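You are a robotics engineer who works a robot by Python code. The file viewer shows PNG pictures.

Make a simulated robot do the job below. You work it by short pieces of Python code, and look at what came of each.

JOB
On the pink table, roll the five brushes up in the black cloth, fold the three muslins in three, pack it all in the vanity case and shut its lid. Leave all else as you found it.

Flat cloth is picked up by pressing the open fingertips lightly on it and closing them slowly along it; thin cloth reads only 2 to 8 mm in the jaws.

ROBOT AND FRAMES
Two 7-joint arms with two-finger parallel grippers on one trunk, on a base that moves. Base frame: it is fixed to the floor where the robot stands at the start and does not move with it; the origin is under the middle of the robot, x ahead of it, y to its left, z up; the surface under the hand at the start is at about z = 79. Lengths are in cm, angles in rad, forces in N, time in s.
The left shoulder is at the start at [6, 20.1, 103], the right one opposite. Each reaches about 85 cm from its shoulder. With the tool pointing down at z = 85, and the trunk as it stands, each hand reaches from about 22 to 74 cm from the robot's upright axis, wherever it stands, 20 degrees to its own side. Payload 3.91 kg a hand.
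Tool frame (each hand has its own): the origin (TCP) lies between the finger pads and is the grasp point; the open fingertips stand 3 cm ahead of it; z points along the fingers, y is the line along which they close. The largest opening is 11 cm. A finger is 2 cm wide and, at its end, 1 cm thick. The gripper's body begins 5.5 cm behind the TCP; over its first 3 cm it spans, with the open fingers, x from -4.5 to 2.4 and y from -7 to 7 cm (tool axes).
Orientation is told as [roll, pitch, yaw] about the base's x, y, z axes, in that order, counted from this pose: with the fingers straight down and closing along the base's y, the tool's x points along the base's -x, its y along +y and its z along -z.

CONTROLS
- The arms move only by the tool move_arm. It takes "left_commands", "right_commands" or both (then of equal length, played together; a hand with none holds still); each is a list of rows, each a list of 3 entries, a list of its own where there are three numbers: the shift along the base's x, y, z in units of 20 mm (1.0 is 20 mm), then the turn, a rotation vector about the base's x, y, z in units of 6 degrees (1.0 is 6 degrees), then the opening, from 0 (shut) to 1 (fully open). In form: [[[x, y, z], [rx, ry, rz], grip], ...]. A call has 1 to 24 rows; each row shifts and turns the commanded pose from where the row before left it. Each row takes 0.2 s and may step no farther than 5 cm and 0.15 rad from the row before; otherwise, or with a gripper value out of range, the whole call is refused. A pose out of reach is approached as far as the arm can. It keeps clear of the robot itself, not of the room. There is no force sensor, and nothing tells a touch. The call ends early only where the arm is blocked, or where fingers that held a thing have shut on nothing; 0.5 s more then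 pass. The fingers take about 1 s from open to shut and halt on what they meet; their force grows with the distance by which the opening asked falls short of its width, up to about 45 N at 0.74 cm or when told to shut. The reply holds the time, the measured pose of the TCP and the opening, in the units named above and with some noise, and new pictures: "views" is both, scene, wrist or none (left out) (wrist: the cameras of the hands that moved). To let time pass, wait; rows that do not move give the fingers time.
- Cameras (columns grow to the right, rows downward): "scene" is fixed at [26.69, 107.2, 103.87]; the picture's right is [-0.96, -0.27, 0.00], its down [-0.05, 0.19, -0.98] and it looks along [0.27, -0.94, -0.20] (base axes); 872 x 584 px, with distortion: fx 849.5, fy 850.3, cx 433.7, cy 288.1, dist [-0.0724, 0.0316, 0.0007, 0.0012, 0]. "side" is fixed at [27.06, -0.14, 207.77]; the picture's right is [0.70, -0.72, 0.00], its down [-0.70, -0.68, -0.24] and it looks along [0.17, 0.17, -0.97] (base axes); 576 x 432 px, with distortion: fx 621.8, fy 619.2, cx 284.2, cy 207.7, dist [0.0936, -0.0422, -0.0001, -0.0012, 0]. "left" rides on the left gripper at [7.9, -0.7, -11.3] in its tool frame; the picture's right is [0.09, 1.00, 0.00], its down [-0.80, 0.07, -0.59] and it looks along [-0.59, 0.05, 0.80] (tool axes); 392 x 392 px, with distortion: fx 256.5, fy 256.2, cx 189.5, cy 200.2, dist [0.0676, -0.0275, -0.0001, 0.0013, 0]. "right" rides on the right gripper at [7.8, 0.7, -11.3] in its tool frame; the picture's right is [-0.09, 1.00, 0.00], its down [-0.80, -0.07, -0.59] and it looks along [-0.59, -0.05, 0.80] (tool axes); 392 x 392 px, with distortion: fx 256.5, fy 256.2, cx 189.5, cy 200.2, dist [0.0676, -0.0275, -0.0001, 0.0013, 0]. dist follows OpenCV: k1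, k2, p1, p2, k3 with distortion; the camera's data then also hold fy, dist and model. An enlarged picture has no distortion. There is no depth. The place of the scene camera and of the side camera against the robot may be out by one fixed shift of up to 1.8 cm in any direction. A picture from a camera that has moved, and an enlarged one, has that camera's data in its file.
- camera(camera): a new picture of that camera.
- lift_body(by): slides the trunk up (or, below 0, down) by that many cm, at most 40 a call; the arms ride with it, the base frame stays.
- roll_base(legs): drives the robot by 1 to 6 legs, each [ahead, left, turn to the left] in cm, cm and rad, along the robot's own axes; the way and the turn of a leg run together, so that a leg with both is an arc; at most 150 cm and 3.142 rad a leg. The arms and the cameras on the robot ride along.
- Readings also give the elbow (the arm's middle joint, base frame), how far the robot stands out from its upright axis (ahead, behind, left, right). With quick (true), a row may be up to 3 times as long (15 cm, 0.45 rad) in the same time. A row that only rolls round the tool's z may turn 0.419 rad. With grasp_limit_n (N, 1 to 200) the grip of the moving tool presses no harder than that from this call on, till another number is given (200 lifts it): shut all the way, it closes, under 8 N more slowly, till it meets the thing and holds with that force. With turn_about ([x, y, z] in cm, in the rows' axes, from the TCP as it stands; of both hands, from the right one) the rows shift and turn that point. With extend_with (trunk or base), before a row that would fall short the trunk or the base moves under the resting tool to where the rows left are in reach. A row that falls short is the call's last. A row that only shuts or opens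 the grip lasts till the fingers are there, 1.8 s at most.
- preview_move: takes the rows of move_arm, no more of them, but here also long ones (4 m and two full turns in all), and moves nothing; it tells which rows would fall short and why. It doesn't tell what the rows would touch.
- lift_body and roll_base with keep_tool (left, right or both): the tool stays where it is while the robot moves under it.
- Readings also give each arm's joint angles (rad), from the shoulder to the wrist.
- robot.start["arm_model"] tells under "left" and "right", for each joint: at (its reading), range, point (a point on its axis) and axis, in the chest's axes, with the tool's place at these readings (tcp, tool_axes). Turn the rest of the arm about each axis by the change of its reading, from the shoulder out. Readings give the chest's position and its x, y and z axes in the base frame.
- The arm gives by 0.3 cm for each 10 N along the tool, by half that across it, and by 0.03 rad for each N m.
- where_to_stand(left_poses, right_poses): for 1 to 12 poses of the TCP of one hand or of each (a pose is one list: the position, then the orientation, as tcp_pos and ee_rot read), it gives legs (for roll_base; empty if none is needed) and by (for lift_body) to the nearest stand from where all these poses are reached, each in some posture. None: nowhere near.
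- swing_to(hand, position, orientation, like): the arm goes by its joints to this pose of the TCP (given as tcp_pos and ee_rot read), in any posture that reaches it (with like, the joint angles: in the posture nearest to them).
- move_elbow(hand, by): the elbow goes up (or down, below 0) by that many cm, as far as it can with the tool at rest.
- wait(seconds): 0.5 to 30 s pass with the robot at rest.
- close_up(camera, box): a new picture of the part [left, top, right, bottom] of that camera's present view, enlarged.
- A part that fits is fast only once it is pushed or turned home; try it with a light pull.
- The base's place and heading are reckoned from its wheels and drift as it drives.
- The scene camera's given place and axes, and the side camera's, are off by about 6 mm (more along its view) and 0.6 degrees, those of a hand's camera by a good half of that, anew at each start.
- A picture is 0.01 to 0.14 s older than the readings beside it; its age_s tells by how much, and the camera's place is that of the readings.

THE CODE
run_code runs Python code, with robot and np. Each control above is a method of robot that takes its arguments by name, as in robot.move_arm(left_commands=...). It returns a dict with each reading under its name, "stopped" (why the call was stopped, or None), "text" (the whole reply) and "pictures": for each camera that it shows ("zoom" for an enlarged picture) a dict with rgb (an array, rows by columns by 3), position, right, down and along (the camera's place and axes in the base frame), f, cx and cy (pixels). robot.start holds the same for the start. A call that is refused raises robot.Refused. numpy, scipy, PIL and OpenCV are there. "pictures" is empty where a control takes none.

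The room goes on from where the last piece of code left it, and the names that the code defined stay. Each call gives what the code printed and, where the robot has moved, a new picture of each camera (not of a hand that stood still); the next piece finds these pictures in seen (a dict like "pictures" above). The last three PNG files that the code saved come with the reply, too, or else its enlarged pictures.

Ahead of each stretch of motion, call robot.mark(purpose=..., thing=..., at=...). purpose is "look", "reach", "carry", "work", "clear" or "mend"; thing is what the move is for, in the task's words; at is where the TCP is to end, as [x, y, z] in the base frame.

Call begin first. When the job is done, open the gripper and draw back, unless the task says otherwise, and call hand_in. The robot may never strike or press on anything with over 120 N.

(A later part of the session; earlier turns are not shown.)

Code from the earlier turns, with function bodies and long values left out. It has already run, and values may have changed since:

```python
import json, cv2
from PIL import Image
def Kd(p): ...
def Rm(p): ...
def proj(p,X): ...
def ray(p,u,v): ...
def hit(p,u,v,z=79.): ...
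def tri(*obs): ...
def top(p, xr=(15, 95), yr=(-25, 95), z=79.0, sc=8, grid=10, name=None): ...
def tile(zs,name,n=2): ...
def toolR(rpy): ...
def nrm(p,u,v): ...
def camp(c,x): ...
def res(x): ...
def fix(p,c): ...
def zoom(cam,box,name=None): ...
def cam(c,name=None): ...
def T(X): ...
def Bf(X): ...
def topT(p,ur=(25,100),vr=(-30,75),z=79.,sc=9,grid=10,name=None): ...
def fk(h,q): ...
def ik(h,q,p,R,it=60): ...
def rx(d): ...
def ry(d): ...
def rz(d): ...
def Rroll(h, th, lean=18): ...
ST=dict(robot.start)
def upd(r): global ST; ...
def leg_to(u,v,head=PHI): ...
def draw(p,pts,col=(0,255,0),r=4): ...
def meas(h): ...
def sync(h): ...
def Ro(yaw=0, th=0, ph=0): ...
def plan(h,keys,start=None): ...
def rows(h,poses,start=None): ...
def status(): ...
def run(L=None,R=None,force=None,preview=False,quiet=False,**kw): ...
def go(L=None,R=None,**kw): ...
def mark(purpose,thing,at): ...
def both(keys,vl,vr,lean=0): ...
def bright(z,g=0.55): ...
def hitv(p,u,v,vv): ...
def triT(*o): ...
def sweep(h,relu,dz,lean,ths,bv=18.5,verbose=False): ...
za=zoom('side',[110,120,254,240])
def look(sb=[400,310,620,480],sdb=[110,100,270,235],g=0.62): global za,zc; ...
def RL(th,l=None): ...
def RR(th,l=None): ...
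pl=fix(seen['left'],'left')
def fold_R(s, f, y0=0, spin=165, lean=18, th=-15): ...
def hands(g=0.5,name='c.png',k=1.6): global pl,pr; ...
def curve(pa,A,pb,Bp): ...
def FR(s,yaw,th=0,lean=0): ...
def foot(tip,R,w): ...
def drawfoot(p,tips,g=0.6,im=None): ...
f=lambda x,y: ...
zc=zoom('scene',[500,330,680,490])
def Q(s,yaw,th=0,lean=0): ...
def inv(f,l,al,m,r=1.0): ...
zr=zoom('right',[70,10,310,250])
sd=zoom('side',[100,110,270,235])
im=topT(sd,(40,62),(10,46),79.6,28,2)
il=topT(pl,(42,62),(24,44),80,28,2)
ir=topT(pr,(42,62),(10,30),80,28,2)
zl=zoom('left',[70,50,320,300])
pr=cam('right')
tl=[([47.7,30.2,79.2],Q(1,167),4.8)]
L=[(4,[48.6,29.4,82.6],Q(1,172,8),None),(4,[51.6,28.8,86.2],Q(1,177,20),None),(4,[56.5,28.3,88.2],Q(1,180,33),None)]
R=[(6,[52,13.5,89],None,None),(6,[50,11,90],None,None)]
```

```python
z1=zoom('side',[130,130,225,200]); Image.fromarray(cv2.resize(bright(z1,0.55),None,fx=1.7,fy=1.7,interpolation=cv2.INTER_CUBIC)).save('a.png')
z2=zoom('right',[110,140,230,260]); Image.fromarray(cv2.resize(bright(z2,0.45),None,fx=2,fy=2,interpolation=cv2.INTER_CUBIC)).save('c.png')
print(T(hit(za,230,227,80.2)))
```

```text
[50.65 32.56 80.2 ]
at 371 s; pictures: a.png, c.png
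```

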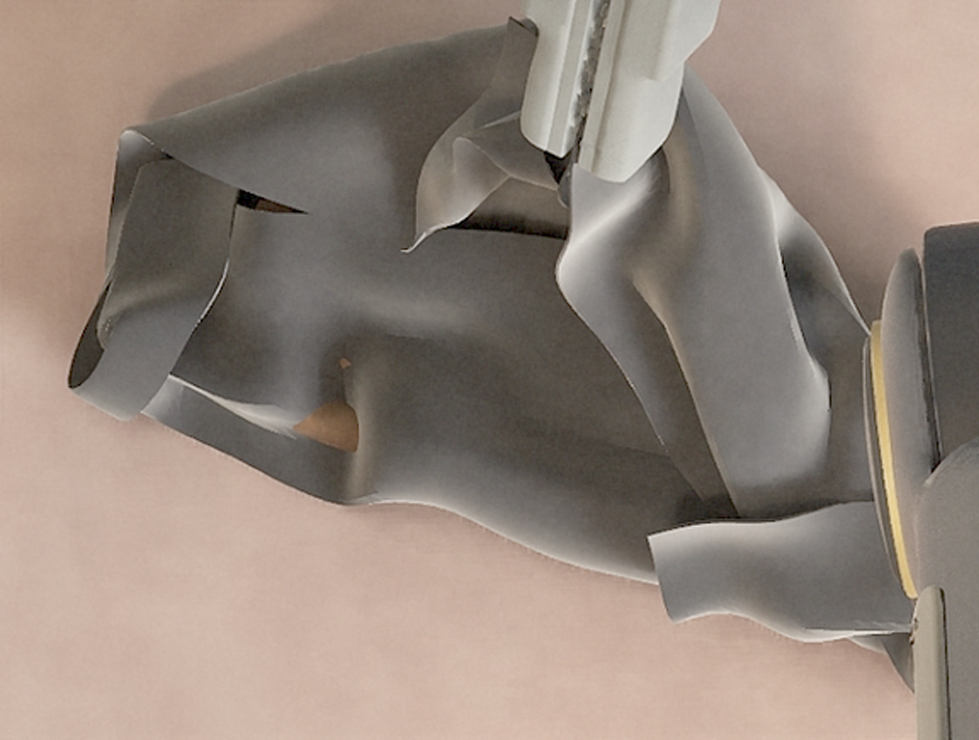

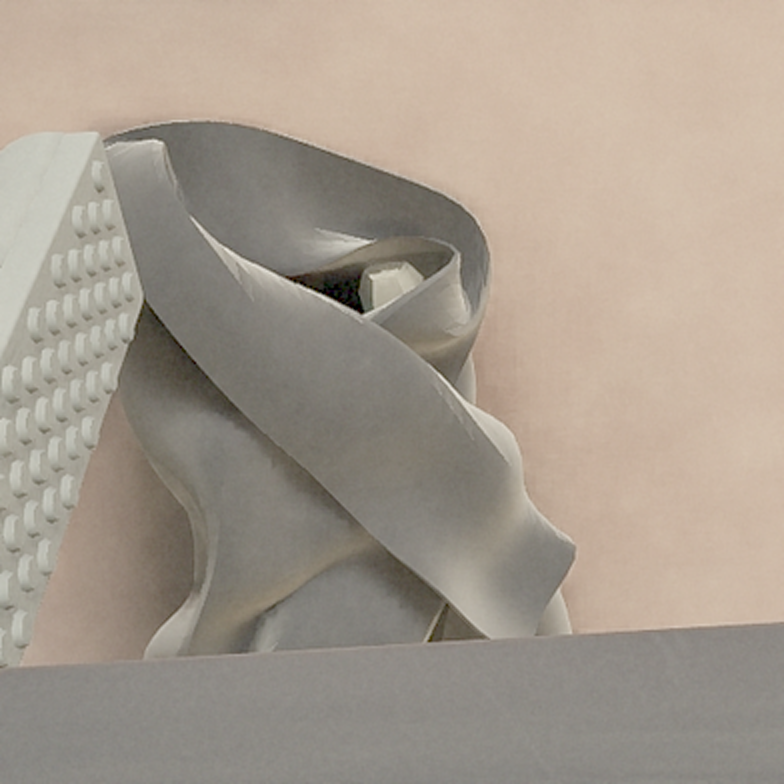

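```python
go([(4,[61.5,28.0,86.3],Q(1,180,33),None),(5,[66.0,27.8,81.2],Q(1,180,28),None)])
look(sb=[260,290,580,490],sdb=[110,90,270,215],g=0.55); hands(0.45)
```

```text
left tip [66.01 27.75 81.2 ] err [ 0.01 -0.05 -0.  ] rot err 0.4 w 0.19 q [-0.05  1.32  0.28  0.71 -0.47  1.7  -2.77] elb [ 49.  39. 112.]
right tip [49.99 10.98 90.02] err [-0.01 -0.02  0.02] rot err 0.3 w 7.47 q [-0.63  0.54 -0.23  1.93 -0.27  0.85 -0.96] elb [ 30.  -3. 134.]
at 373 s; pictures: scene, left, side, a.png, b.png, c.png
```

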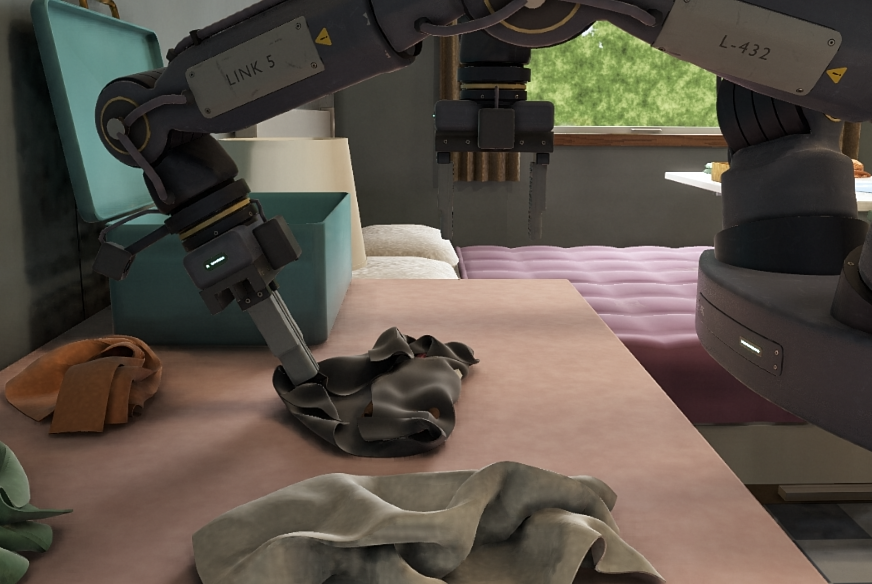

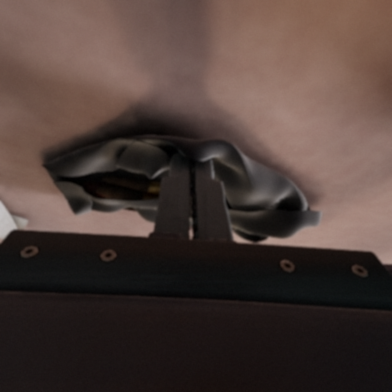

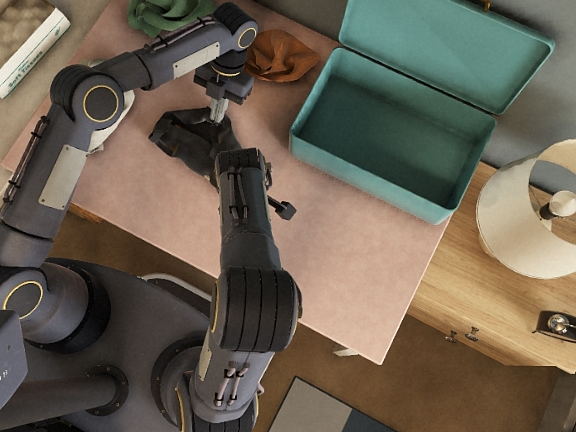

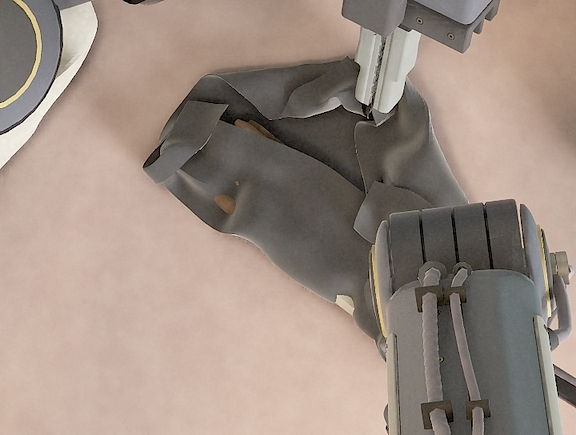

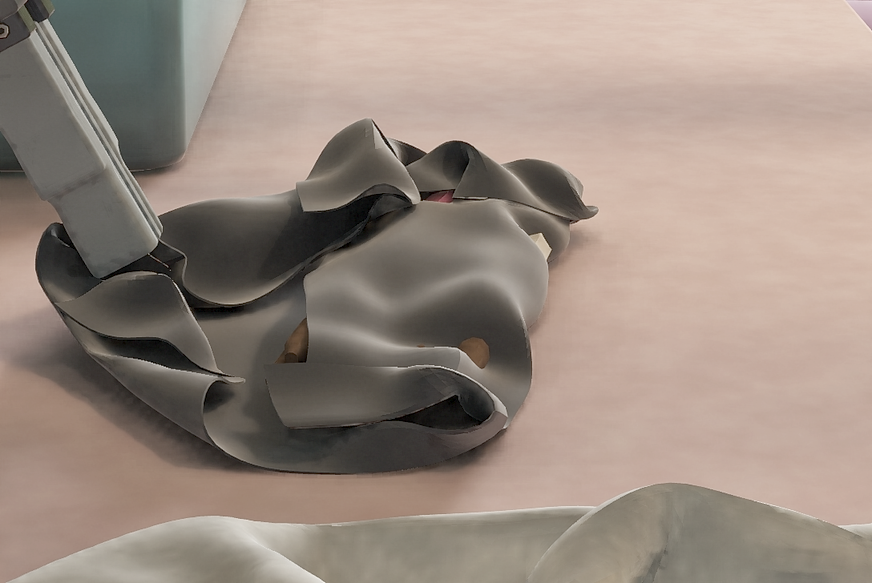

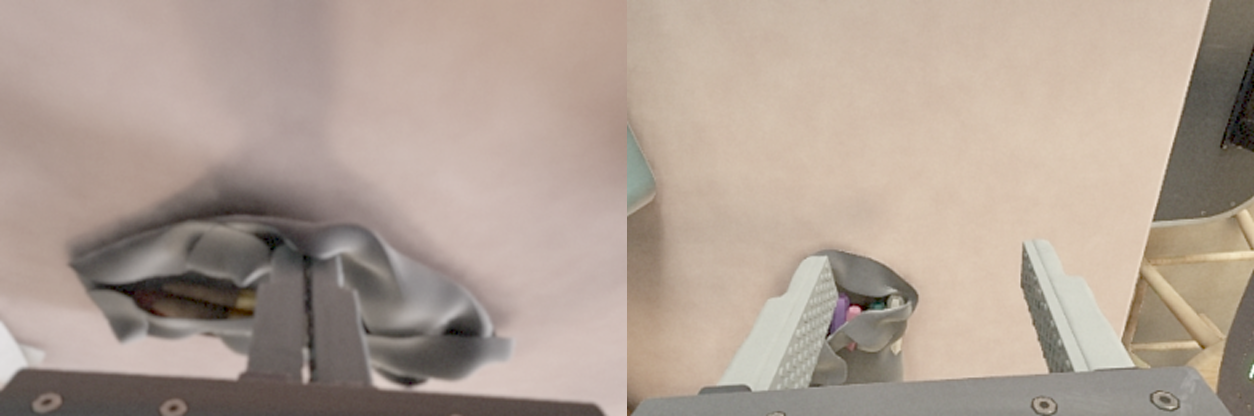

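```python
z1=zoom('side',[140,95,245,175]); Image.fromarray(cv2.resize(bright(z1,0.5),None,fx=1.8,fy=1.8,interpolation=cv2.INTER_CUBIC)).save('a.png')
for a,b in[((372,183),(298,185)),((372,183),(303,210)),((355,229),(298,185)),((355,229),(303,210)),((355,229),(372,122)),((355,229),(418,203)),((281,118),(243,380)),((228,105),(265,365)),((192,101),(288,427))]:
    print(a,b,triT((za,*a),(zc,*b)))
```

```text
(372, 183) (298, 185) (array([60.97, 25.25, 82.47]), [0.31, 0.31])
(372, 183) (303, 210) (array([60.98, 25.43, 81.77]), [0.13, 0.13])
(355, 229) (298, 185) (array([59.55, 24.94, 82.03]), [1.79, 1.79])
(355, 229) (303, 210) (array([59.56, 25.11, 81.32]), [1.62, 1.62])
(355, 229) (372, 122) (array([58.13, 24.3 , 84.09]), [0.9, 0.9])
(355, 229) (418, 203) (array([57.66, 24.86, 81.88]), [0.09, 0.09])
(281, 118) (243, 380) (array([62.48, 33.28, 79.27]), [0.17, 0.17])
(228, 105) (265, 365) (array([61.46, 36.17, 80.72]), [0.0, 0.0])
(192, 101) (288, 427) (array([60.78, 38.56, 79.96]), [0.08, 0.08])
at 373 s; pictures: a.png
```

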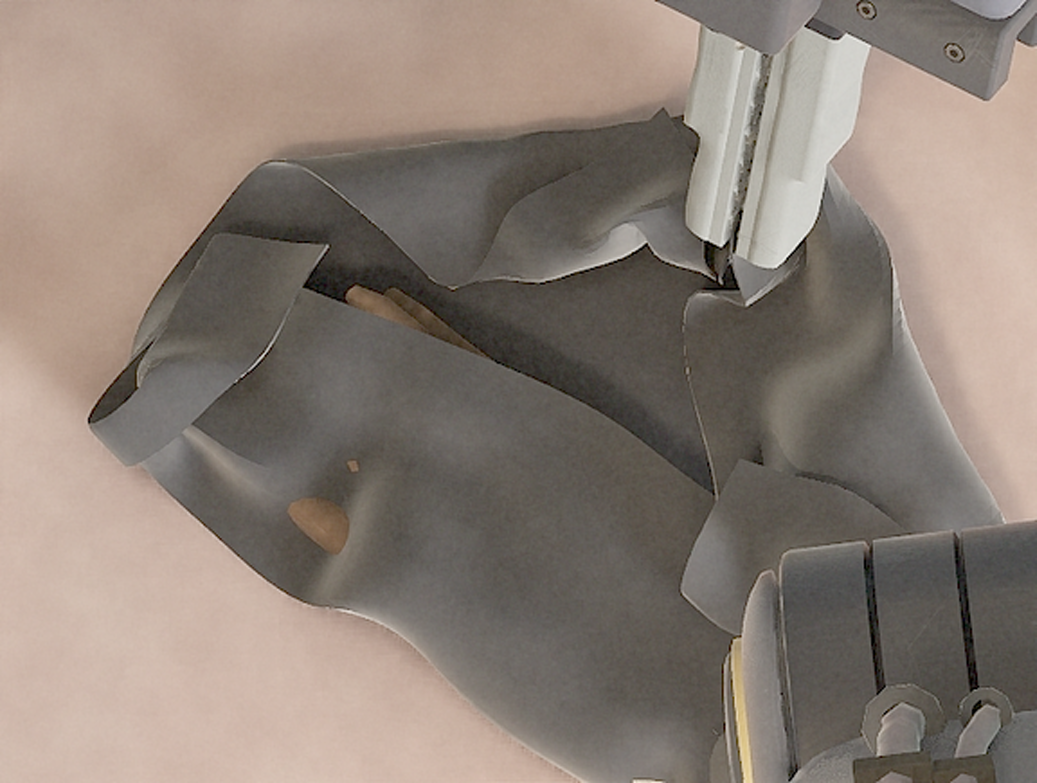

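```python
go([(3,[66.3,27.8,80.0],Q(1,180,26),None),(2,None,None,3.0)],force=200,quiet=True)
mark('mend','near corners of the black cloth',[61,37.5,80])
L=[(3,[67.3,28.3,83.5],Q(1,172,20),3.2),(8,[62,37.5,86],Q(1,112,0),4)]
R=[(3,[50.5,12,89.5],None,None),(8,[54,17,87.5],Q(-1,90),4)]
go(L,R,force=200)
look(sb=[260,290,580,490],sdb=[110,90,270,215],g=0.55)
zl=zoom('left',[70,20,310,260]); zr=zoom('right',[70,20,310,260])
tile([cv2.resize(bright(p,0.45),None,fx=1.8,fy=1.8,interpolation=cv2.INTER_CUBIC) for p in(zl,zr)],'c.png')
```

```text
left tip [61.94 37.47 86.04] err [-0.06 -0.03  0.04] rot err 0.2 w 3.99 q [-0.05  0.68  0.01  1.6  -0.45  0.93 -1.61] elb [ 38.  46. 128.]
right tip [53.99 16.94 87.48] err [-0.01 -0.06 -0.02] rot err 0.2 w 3.97 q [-0.67  0.75 -0.21  1.72 -0.21  0.86 -0.93] elb [ 35.   3. 131.]
at 378 s; pictures: scene, right, left, side, a.png, b.png, c.png
```

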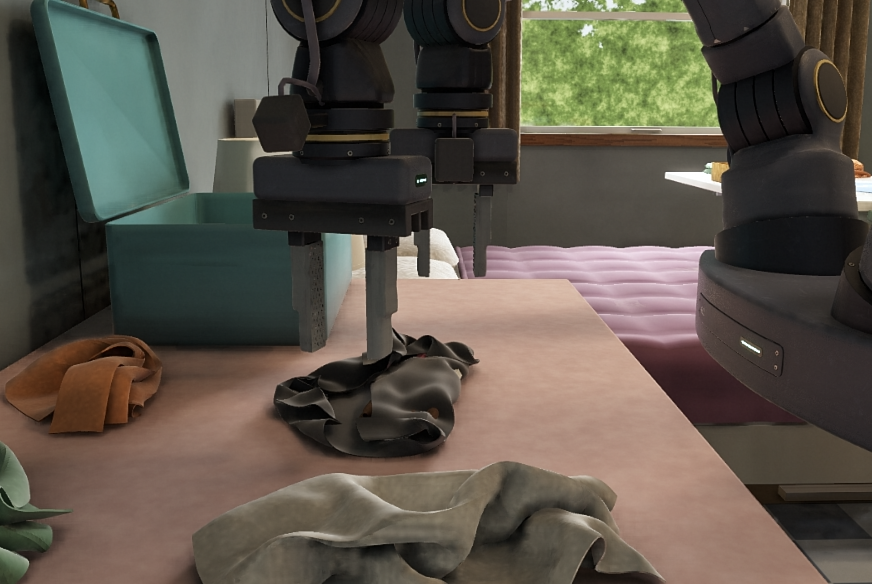

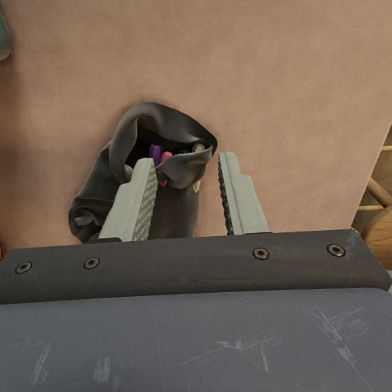

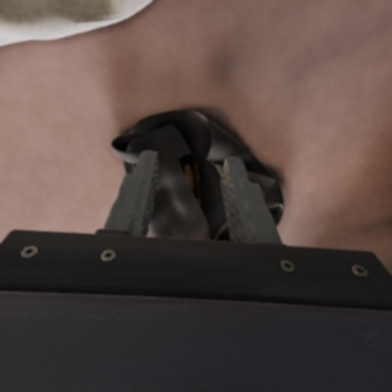

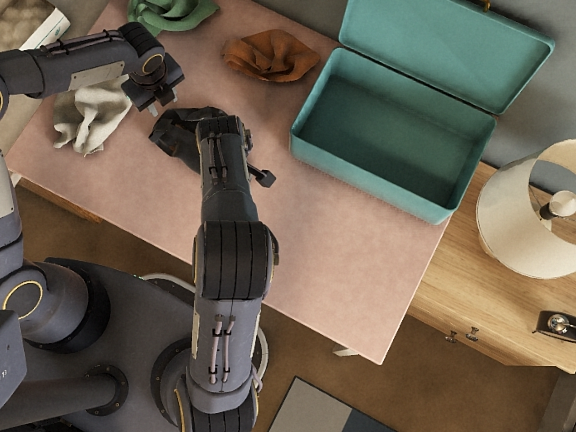

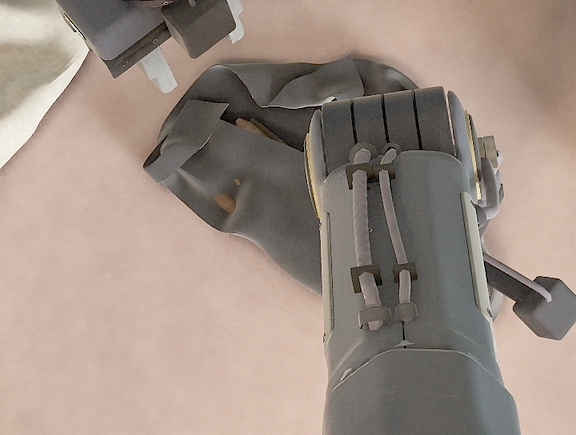

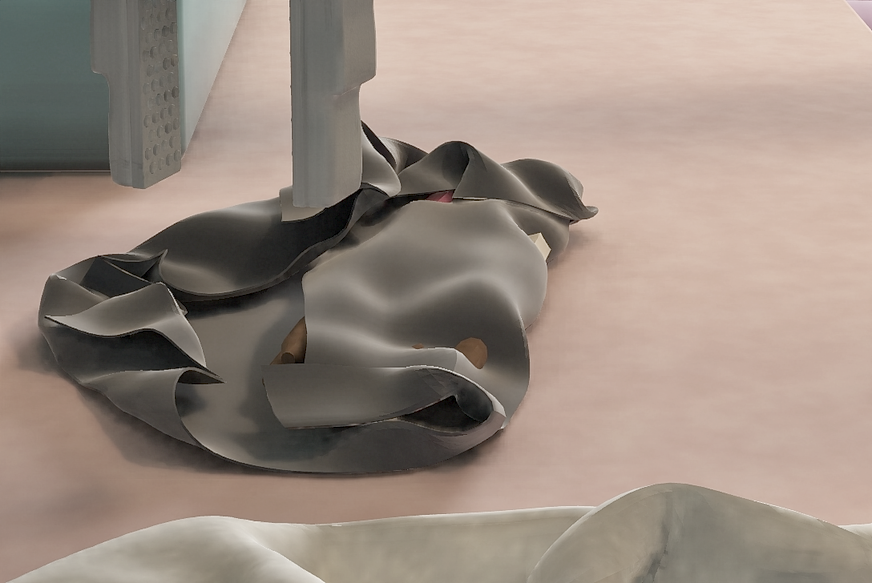

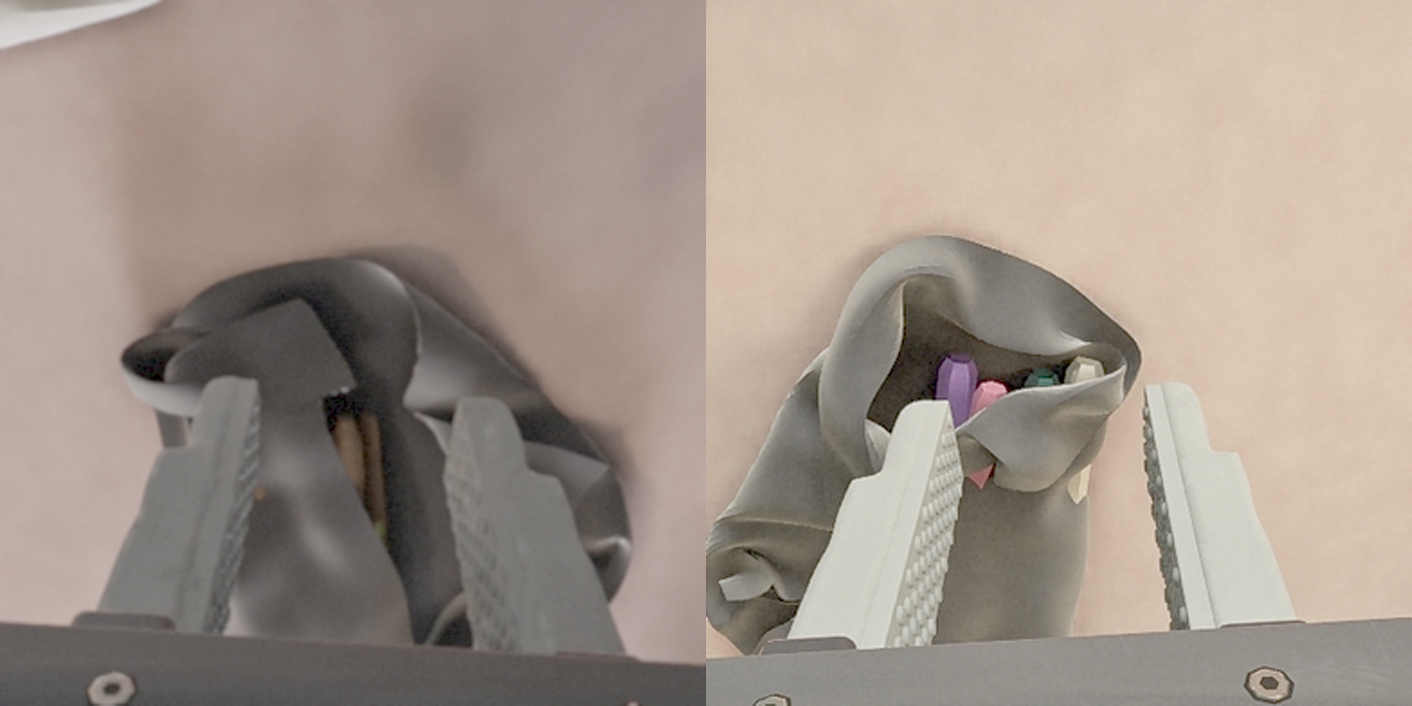

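```python
g=lambda x,y:((x-706)/1.8,y/1.8); gl=lambda x,y:(x/1.8,y/1.8)
print('cream poke',triT((zr,*g(1078,485)),(zc,541,245)))
print('pink poke',triT((zr,*g(980,477)),(zc,440,198)))
for a in[(958,433),(975,465),(1005,490),(1040,490),(1075,465),(1125,375),(1010,392)]:
    print(a,[(b,triT((zr,*g(*a)),(zc,*b))) for b in[(462,143),(455,197),(520,203),(598,209),(540,160)] if triT((zr,*g(*a)),(zc,*b))[1][0]<0.3])
print('L corner',triT((zl,*gl(355,388)),(zc,263,367),(za,228,105)),'fold',triT((zl,*gl(302,300)),(zc,286,427),(za,189,100)))
print('far-left corner',triT((zc,47,318),(za,351,55)))
for p in[(958,368),(990,392),(1042,378),(1087,368)]: print(T(hit(zr,*g(*p),80)),T(hit(zr,*g(*p),81)))
z2=zoom('scene',[390,320,500,395]); Image.fromarray(bright(z2,0.55)).save('b.png')
z3=zoom('right',[120,110,230,220]); Image.fromarray(cv2.resize(bright(z3,0.45),None,fx=2,fy=2,interpolation=cv2.INTER_CUBIC)).save('c.png')
```

```text
cream poke (array([53.75, 23.35, 80.02]), [0.06, 0.06])
pink poke (array([56.9 , 22.  , 81.19]), [0.01, 0.01])
(958, 433) []
(975, 465) [((462, 143), (array([56.44, 20.6 , 82.7 ]), [0.26, 0.26])), ((455, 197), (array([56.7 , 21.55, 81.14]), [0.28, 0.28]))]
(1005, 490) [((462, 143), (array([56.06, 21.46, 82.87]), [0.14, 0.14])), ((455, 197), (array([56.28, 22.47, 81.34]), [0.15, 0.15]))]
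(1040, 490) []
(1075, 465) [((520, 203), (array([54.07, 21.92, 80.99]), [0.24, 0.24])), ((540, 160), (array([53.72, 21.16, 82.23]), [0.07, 0.07]))]
(1125, 375) [((598, 209), (array([51.85, 19.41, 80.04]), [0.23, 0.23]))]
(1010, 392) []
L corner (array([61.49, 36.1 , 80.71]), [0.1, 0.07, 0.08]) fold (array([60.78, 38.65, 80.05]), [0.1, 0.07, 0.08])
far-left corner (array([68.07, 31.16, 80.32]), [0.01, 0.01])
[57.19 18.75 80.  ] [57.01 18.29 81.  ]
[56.32 19.64 80.  ] [56.18 19.14 81.  ]
[54.65 19.3  80.  ] [54.59 18.82 81.  ]
[53.24 19.08 80.  ] [53.24 18.62 81.  ]
at 378 s; pictures: b.png, c.png
```

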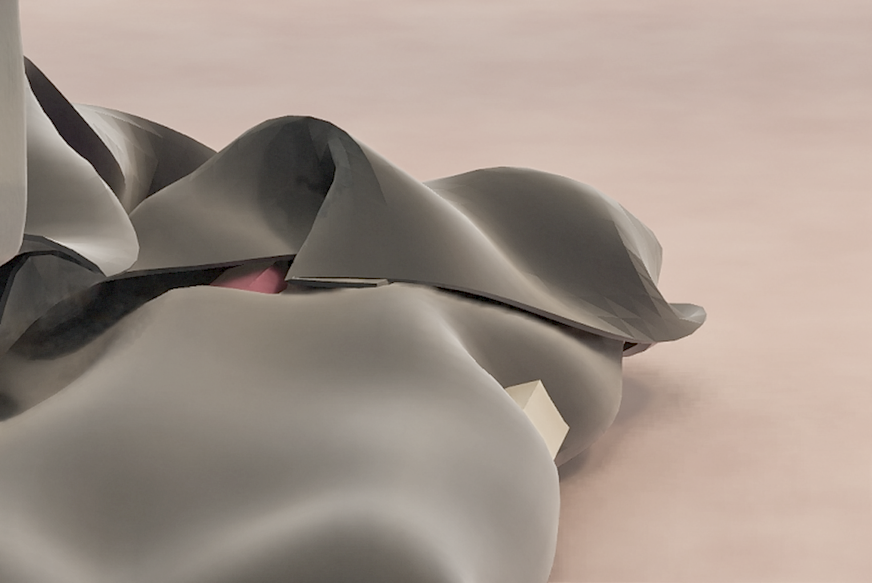

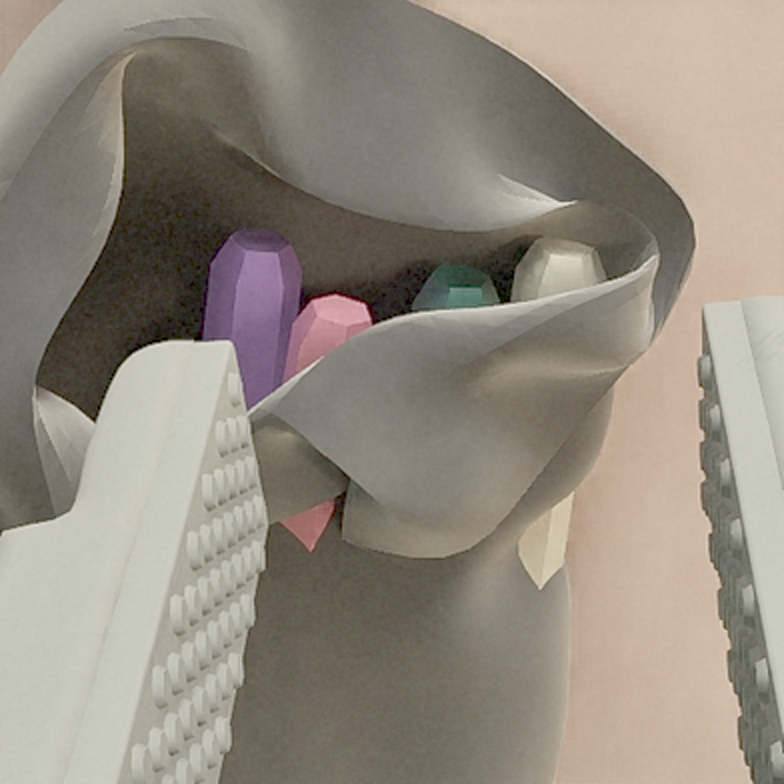

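```python
L=[(8,[61.0,38.2,85],Q(1,50,0,8),3.6),(7,[60.2,37.9,82.3],Q(1,8,0,15),3.6)]
R=[(8,[55,19.3,86],Q(-1,42,0,3),3.8),(7,[55.8,20.3,84.0],Q(-1,0,0,6),3.8)]
go(L,R,force=200)
zl=zoom('left',[70,40,310,280]); zr=zoom('right',[70,40,310,280]); zc=zoom('scene',[260,290,580,490])
tl=[([60.2,37.3,80.0],Q(1,8,0,15),3.6)]; tr=[([55.8,20.5,81.5],Q(-1,0,0,6),3.8)]
tile([cv2.resize(drawfoot(zl,tl,0.45),None,fx=1.8,fy=1.8),cv2.resize(drawfoot(zr,tr,0.45),None,fx=1.8,fy=1.8)],'c.png')
Image.fromarray(drawfoot(zc,tl+tr,0.6)).save('b.png')
```

```text
left tip [60.2  37.83 82.32] err [ 0.   -0.07  0.02] rot err 0.1 w 3.69 q [-0.06  0.71 -0.25  1.67  0.1   0.76 -0.34] elb [ 39.  46. 128.]
right tip [55.85 20.27 84.02] err [ 0.05 -0.03  0.02] rot err 0.3 w 3.97 q [-0.84  0.93 -0.51  1.65  0.27  0.77  0.27] elb [ 35.  10. 129.]
at 382 s; pictures: scene, right, left, side, c.png, b.png
```

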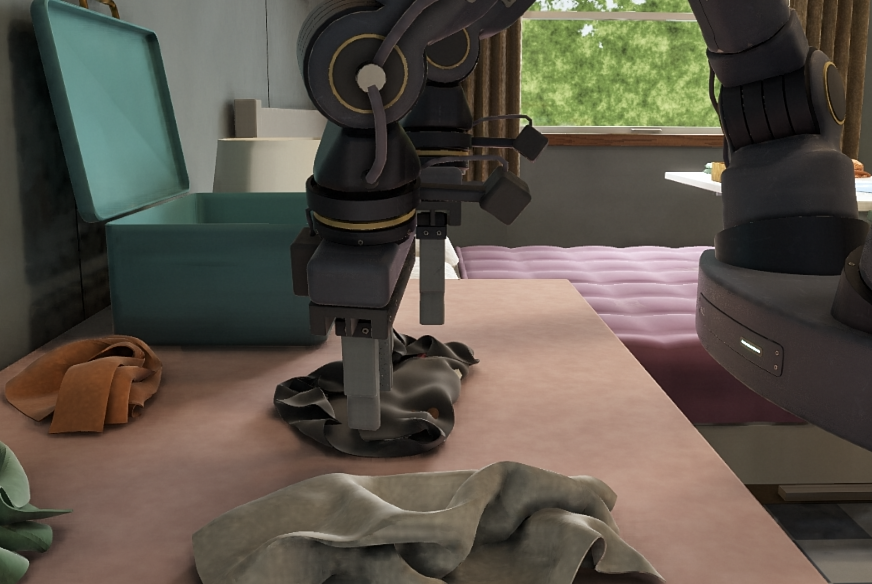

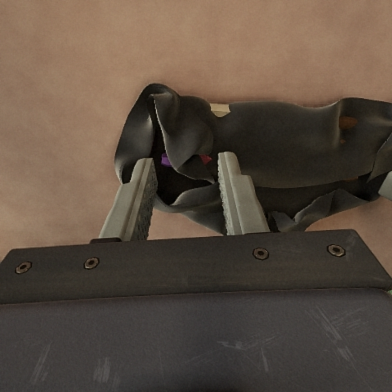

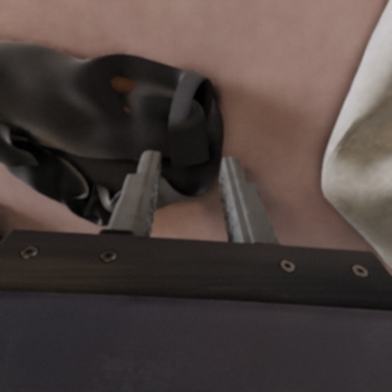

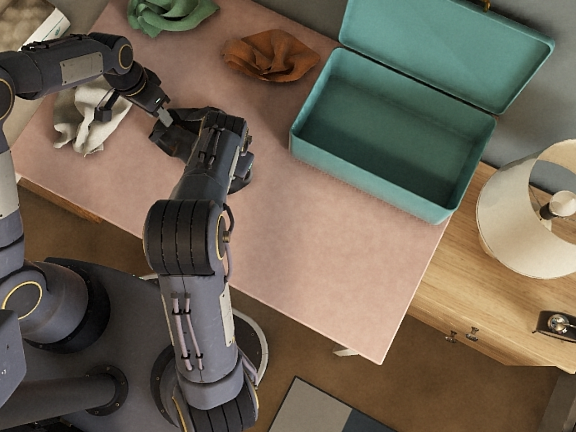

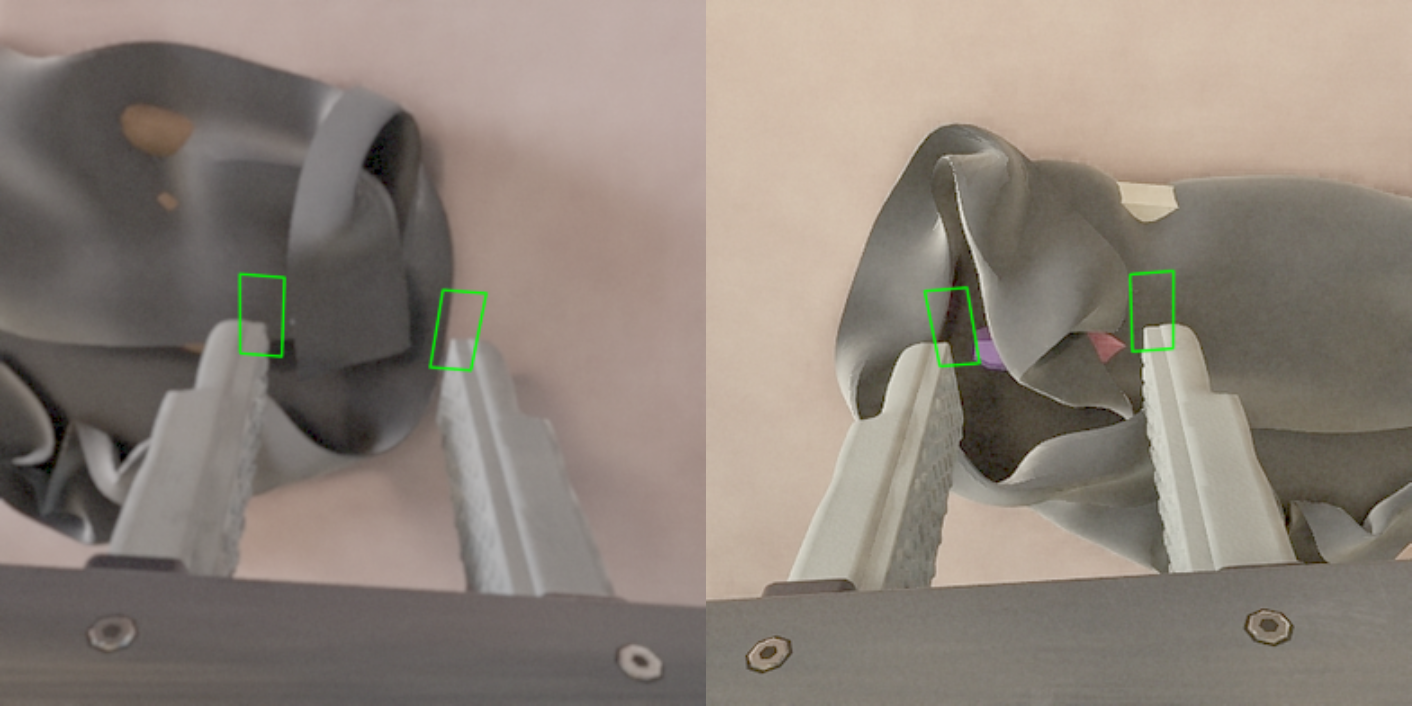

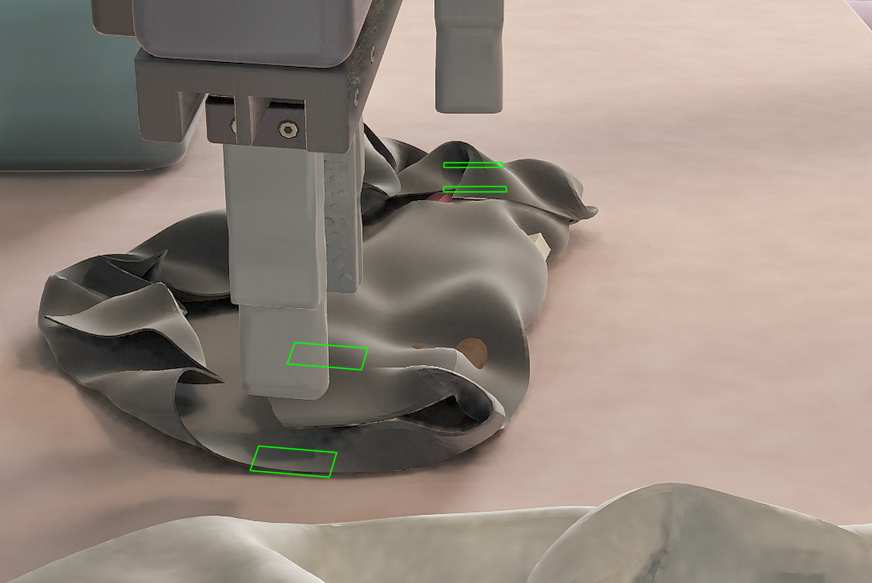

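```python
go([(4,[60.3,37.35,80.2],Q(1,8,0,7),3.3)],[(4,[55.9,20.45,81.55],None,3.6)],force=200,quiet=True)
go([(4,[60.3,37.9,80.5],None,2.0),(4,[60.3,38.5,80.8],None,0.5),(1,None,None,0)],[(8,[55.9,20.3,81.5],None,0.5),(1,None,None,0)],force=200)
look(sb=[260,290,580,490],sdb=[110,90,270,215],g=0.55); hands(0.45)
```

```text
left tip [60.24 38.44 80.8 ] err [-0.06 -0.06  0.  ] rot err 0.3 w 0.15 q [-0.2   0.76 -0.37  1.68  0.03  0.72 -0.23] elb [ 40.  42. 128.]
right tip [55.96 20.27 81.45] err [ 0.06 -0.03 -0.05] rot err 0.2 w 0.2 q [-0.8   0.98 -0.49  1.66  0.28  0.7   0.25] elb [ 36.  10. 128.]
at 387 s; pictures: scene, right, left, side, a.png, b.png, c.png
```

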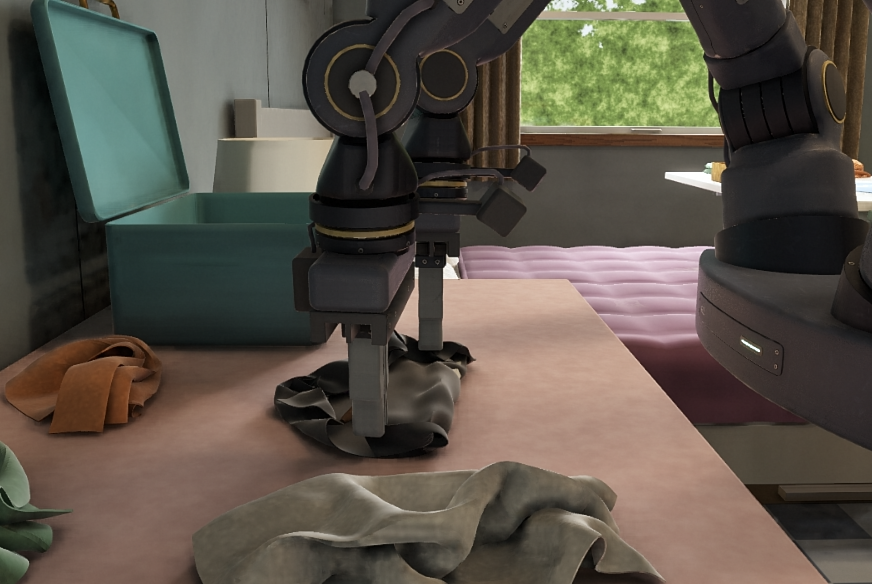

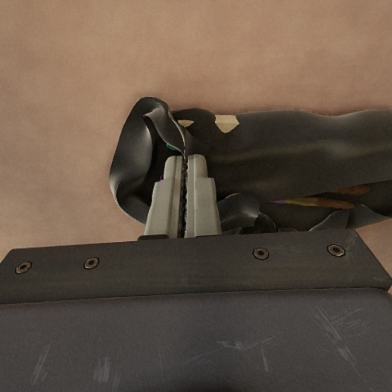

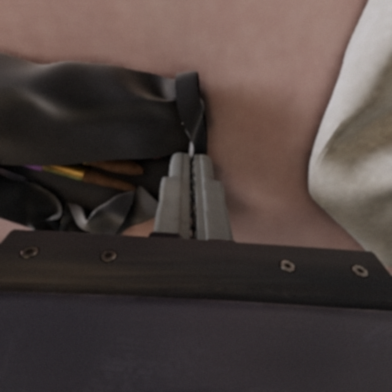

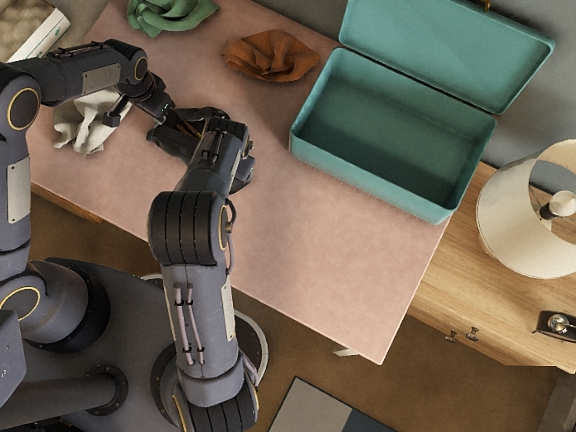

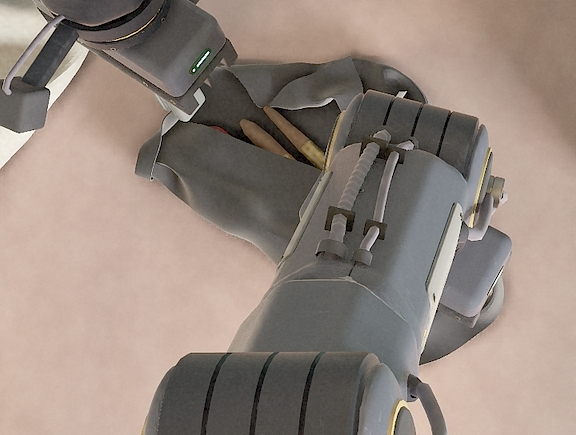

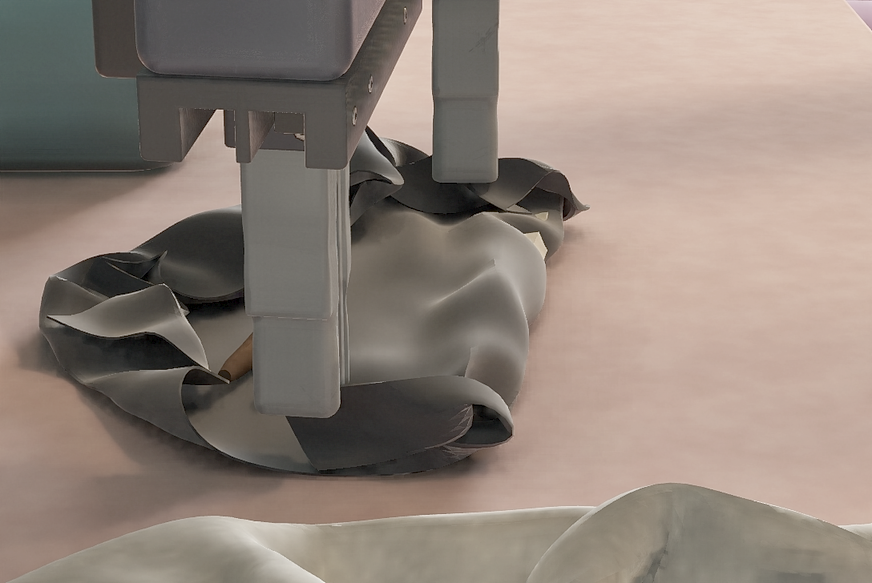

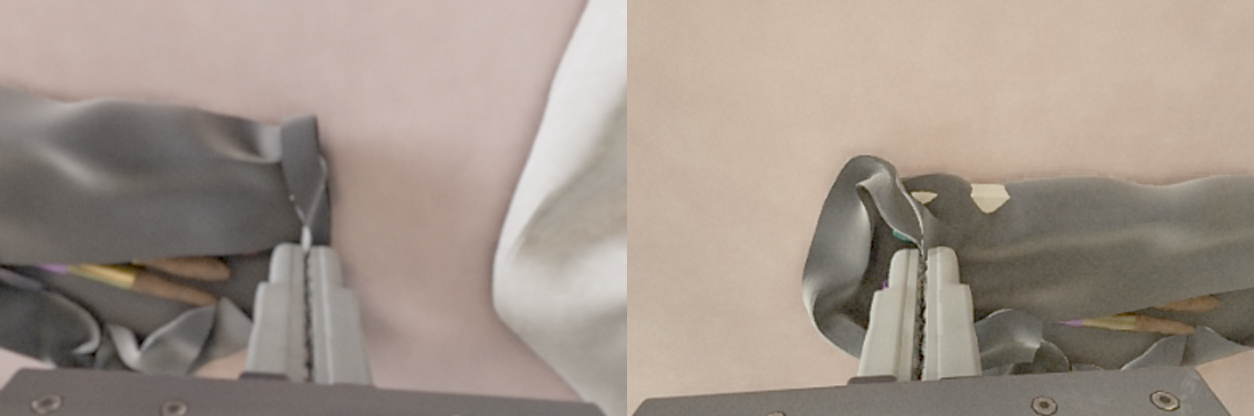

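```python
mark('mend','black cloth: open and spread the near part',[41,40,80])
L=[(5,[58.3,38.8,84.2],Q(1,45,0,9),None),(6,[53.0,39.3,85.3],Q(1,95,0,10),None),(7,[47.5,39.6,82.8],Q(1,152,0,10),None)]
R=[(5,[54.8,19.6,84.5],Q(-1,38,0,8),None),(6,[51.0,18.7,84.7],Q(-1,88,0,10),None),(7,[46.5,18.2,82.6],Q(-1,146,0,10),None)]
go(L,R)
look(sb=[280,290,640,490],sdb=[90,90,270,235],g=0.55); hands(0.45)
```

```text
left tip [47.38 39.43 82.84] err [-0.12 -0.17  0.04] rot err 0.6 w 0.15 q [ 0.34  0.44  0.24  2.15 -0.48  0.6  -2.38] elb [ 30.  53. 130.]
right tip [46.6  18.28 82.62] err [0.1  0.08 0.02] rot err 0.4 w 0.2 q [-0.39  0.72  0.13  2.04 -0.48  0.52 -1.63] elb [ 37.  -3. 130.]
at 391 s; pictures: scene, right, left, side, a.png, b.png, c.png
```

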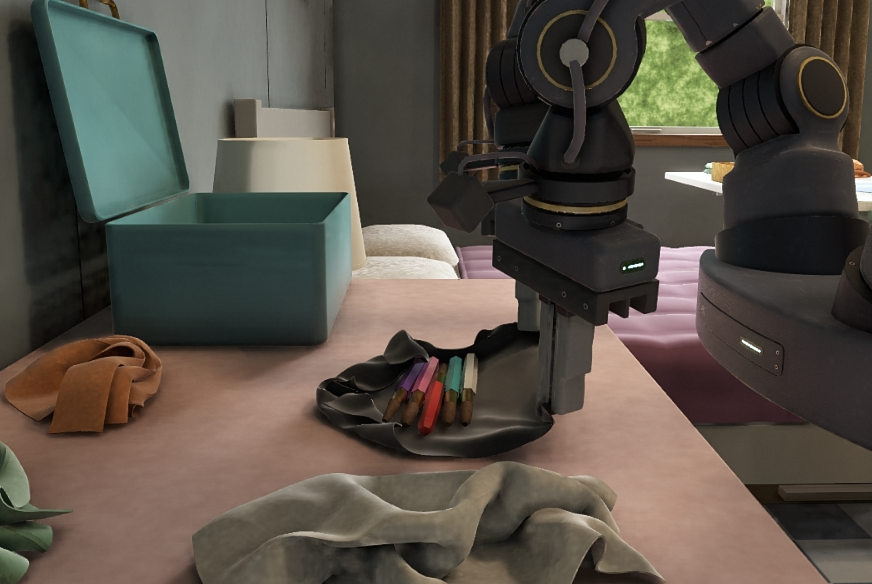

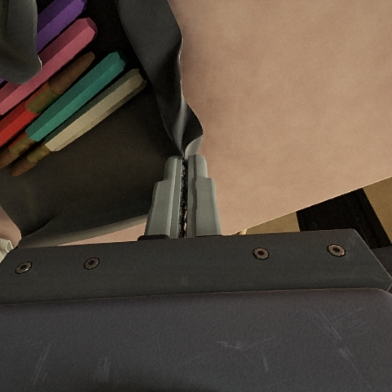

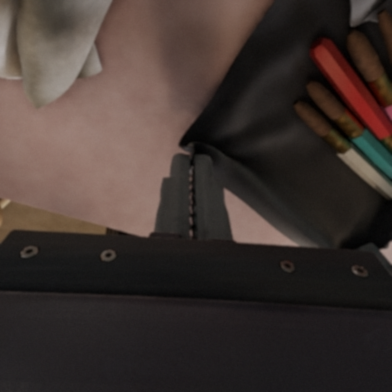

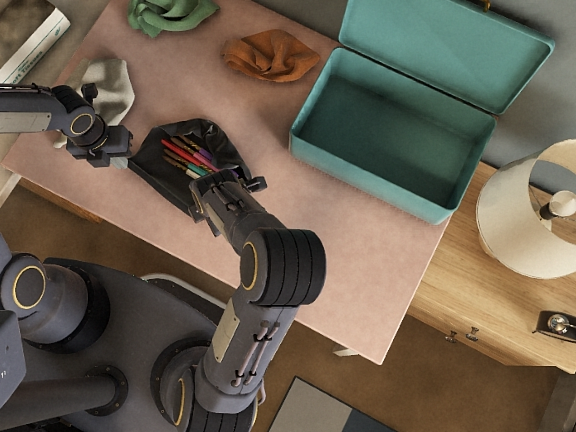

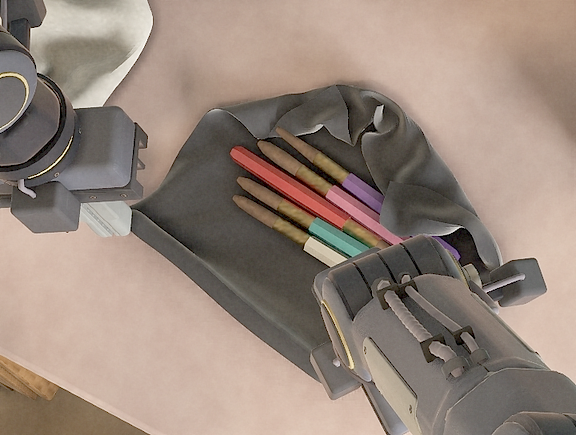

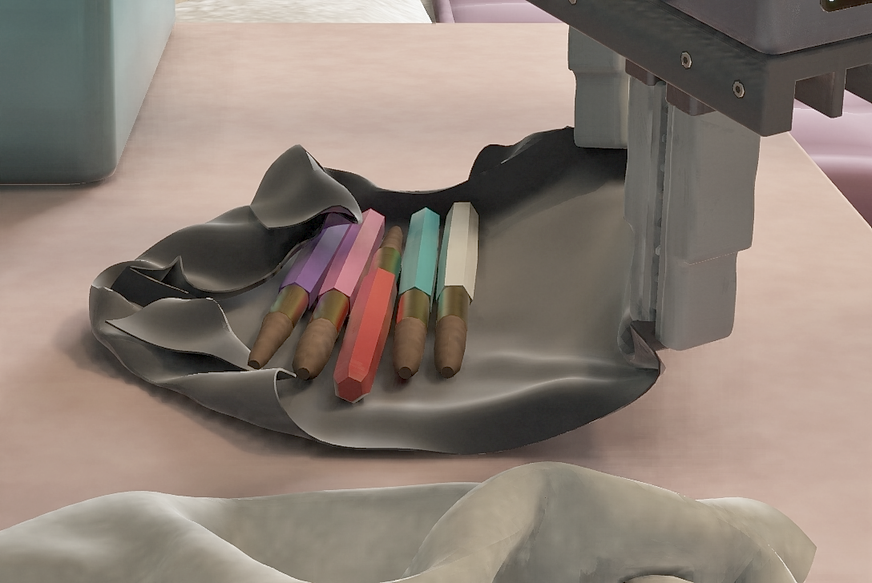

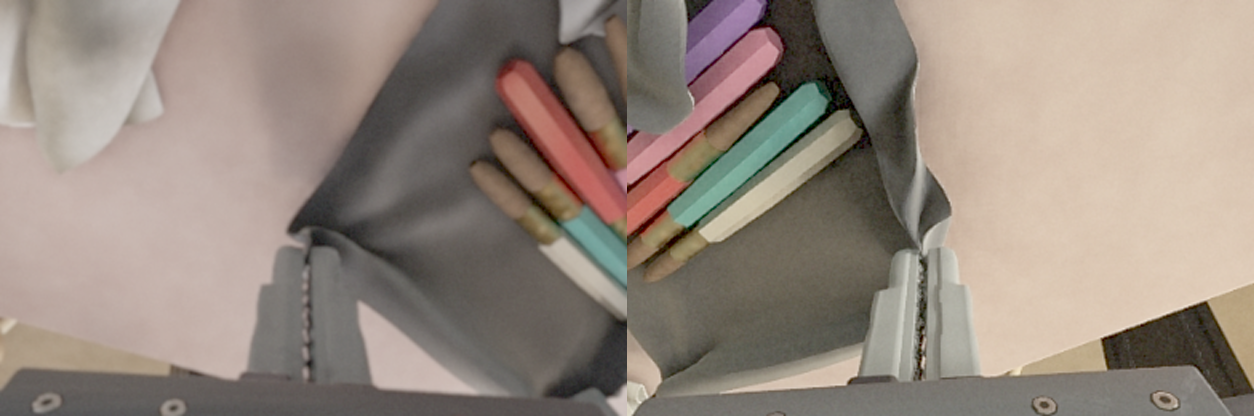

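```python
L=[(5,[43.5,39.3,81.2],Q(1,170,0,18),None),(6,[39.8,39.4,79.8],Q(1,175,0,28),None)]
R=[(5,[43.5,18.3,81.2],Q(-1,166,0,18),None),(6,[40.6,18.3,79.8],Q(-1,175,0,28),None)]
go(L,R)
look(sb=[330,290,690,490],sdb=[90,90,270,235],g=0.55); hands(0.45)
```

```text
left tip [39.73 39.29 79.85] err [-0.07 -0.11  0.05] rot err 0.2 w 0.15 q [ 1.17  0.58  0.78  2.32 -0.56  0.52 -3.  ] elb [ 24.  64. 124.]
right tip [40.65 18.32 79.85] err [0.05 0.02 0.05] rot err 0.3 w 0.2 q [-0.07  0.75  0.28  2.32 -0.73  0.07 -2.07] elb [ 39.  -9. 127.]
at 393 s; pictures: scene, right, left, side, a.png, b.png, c.png
```

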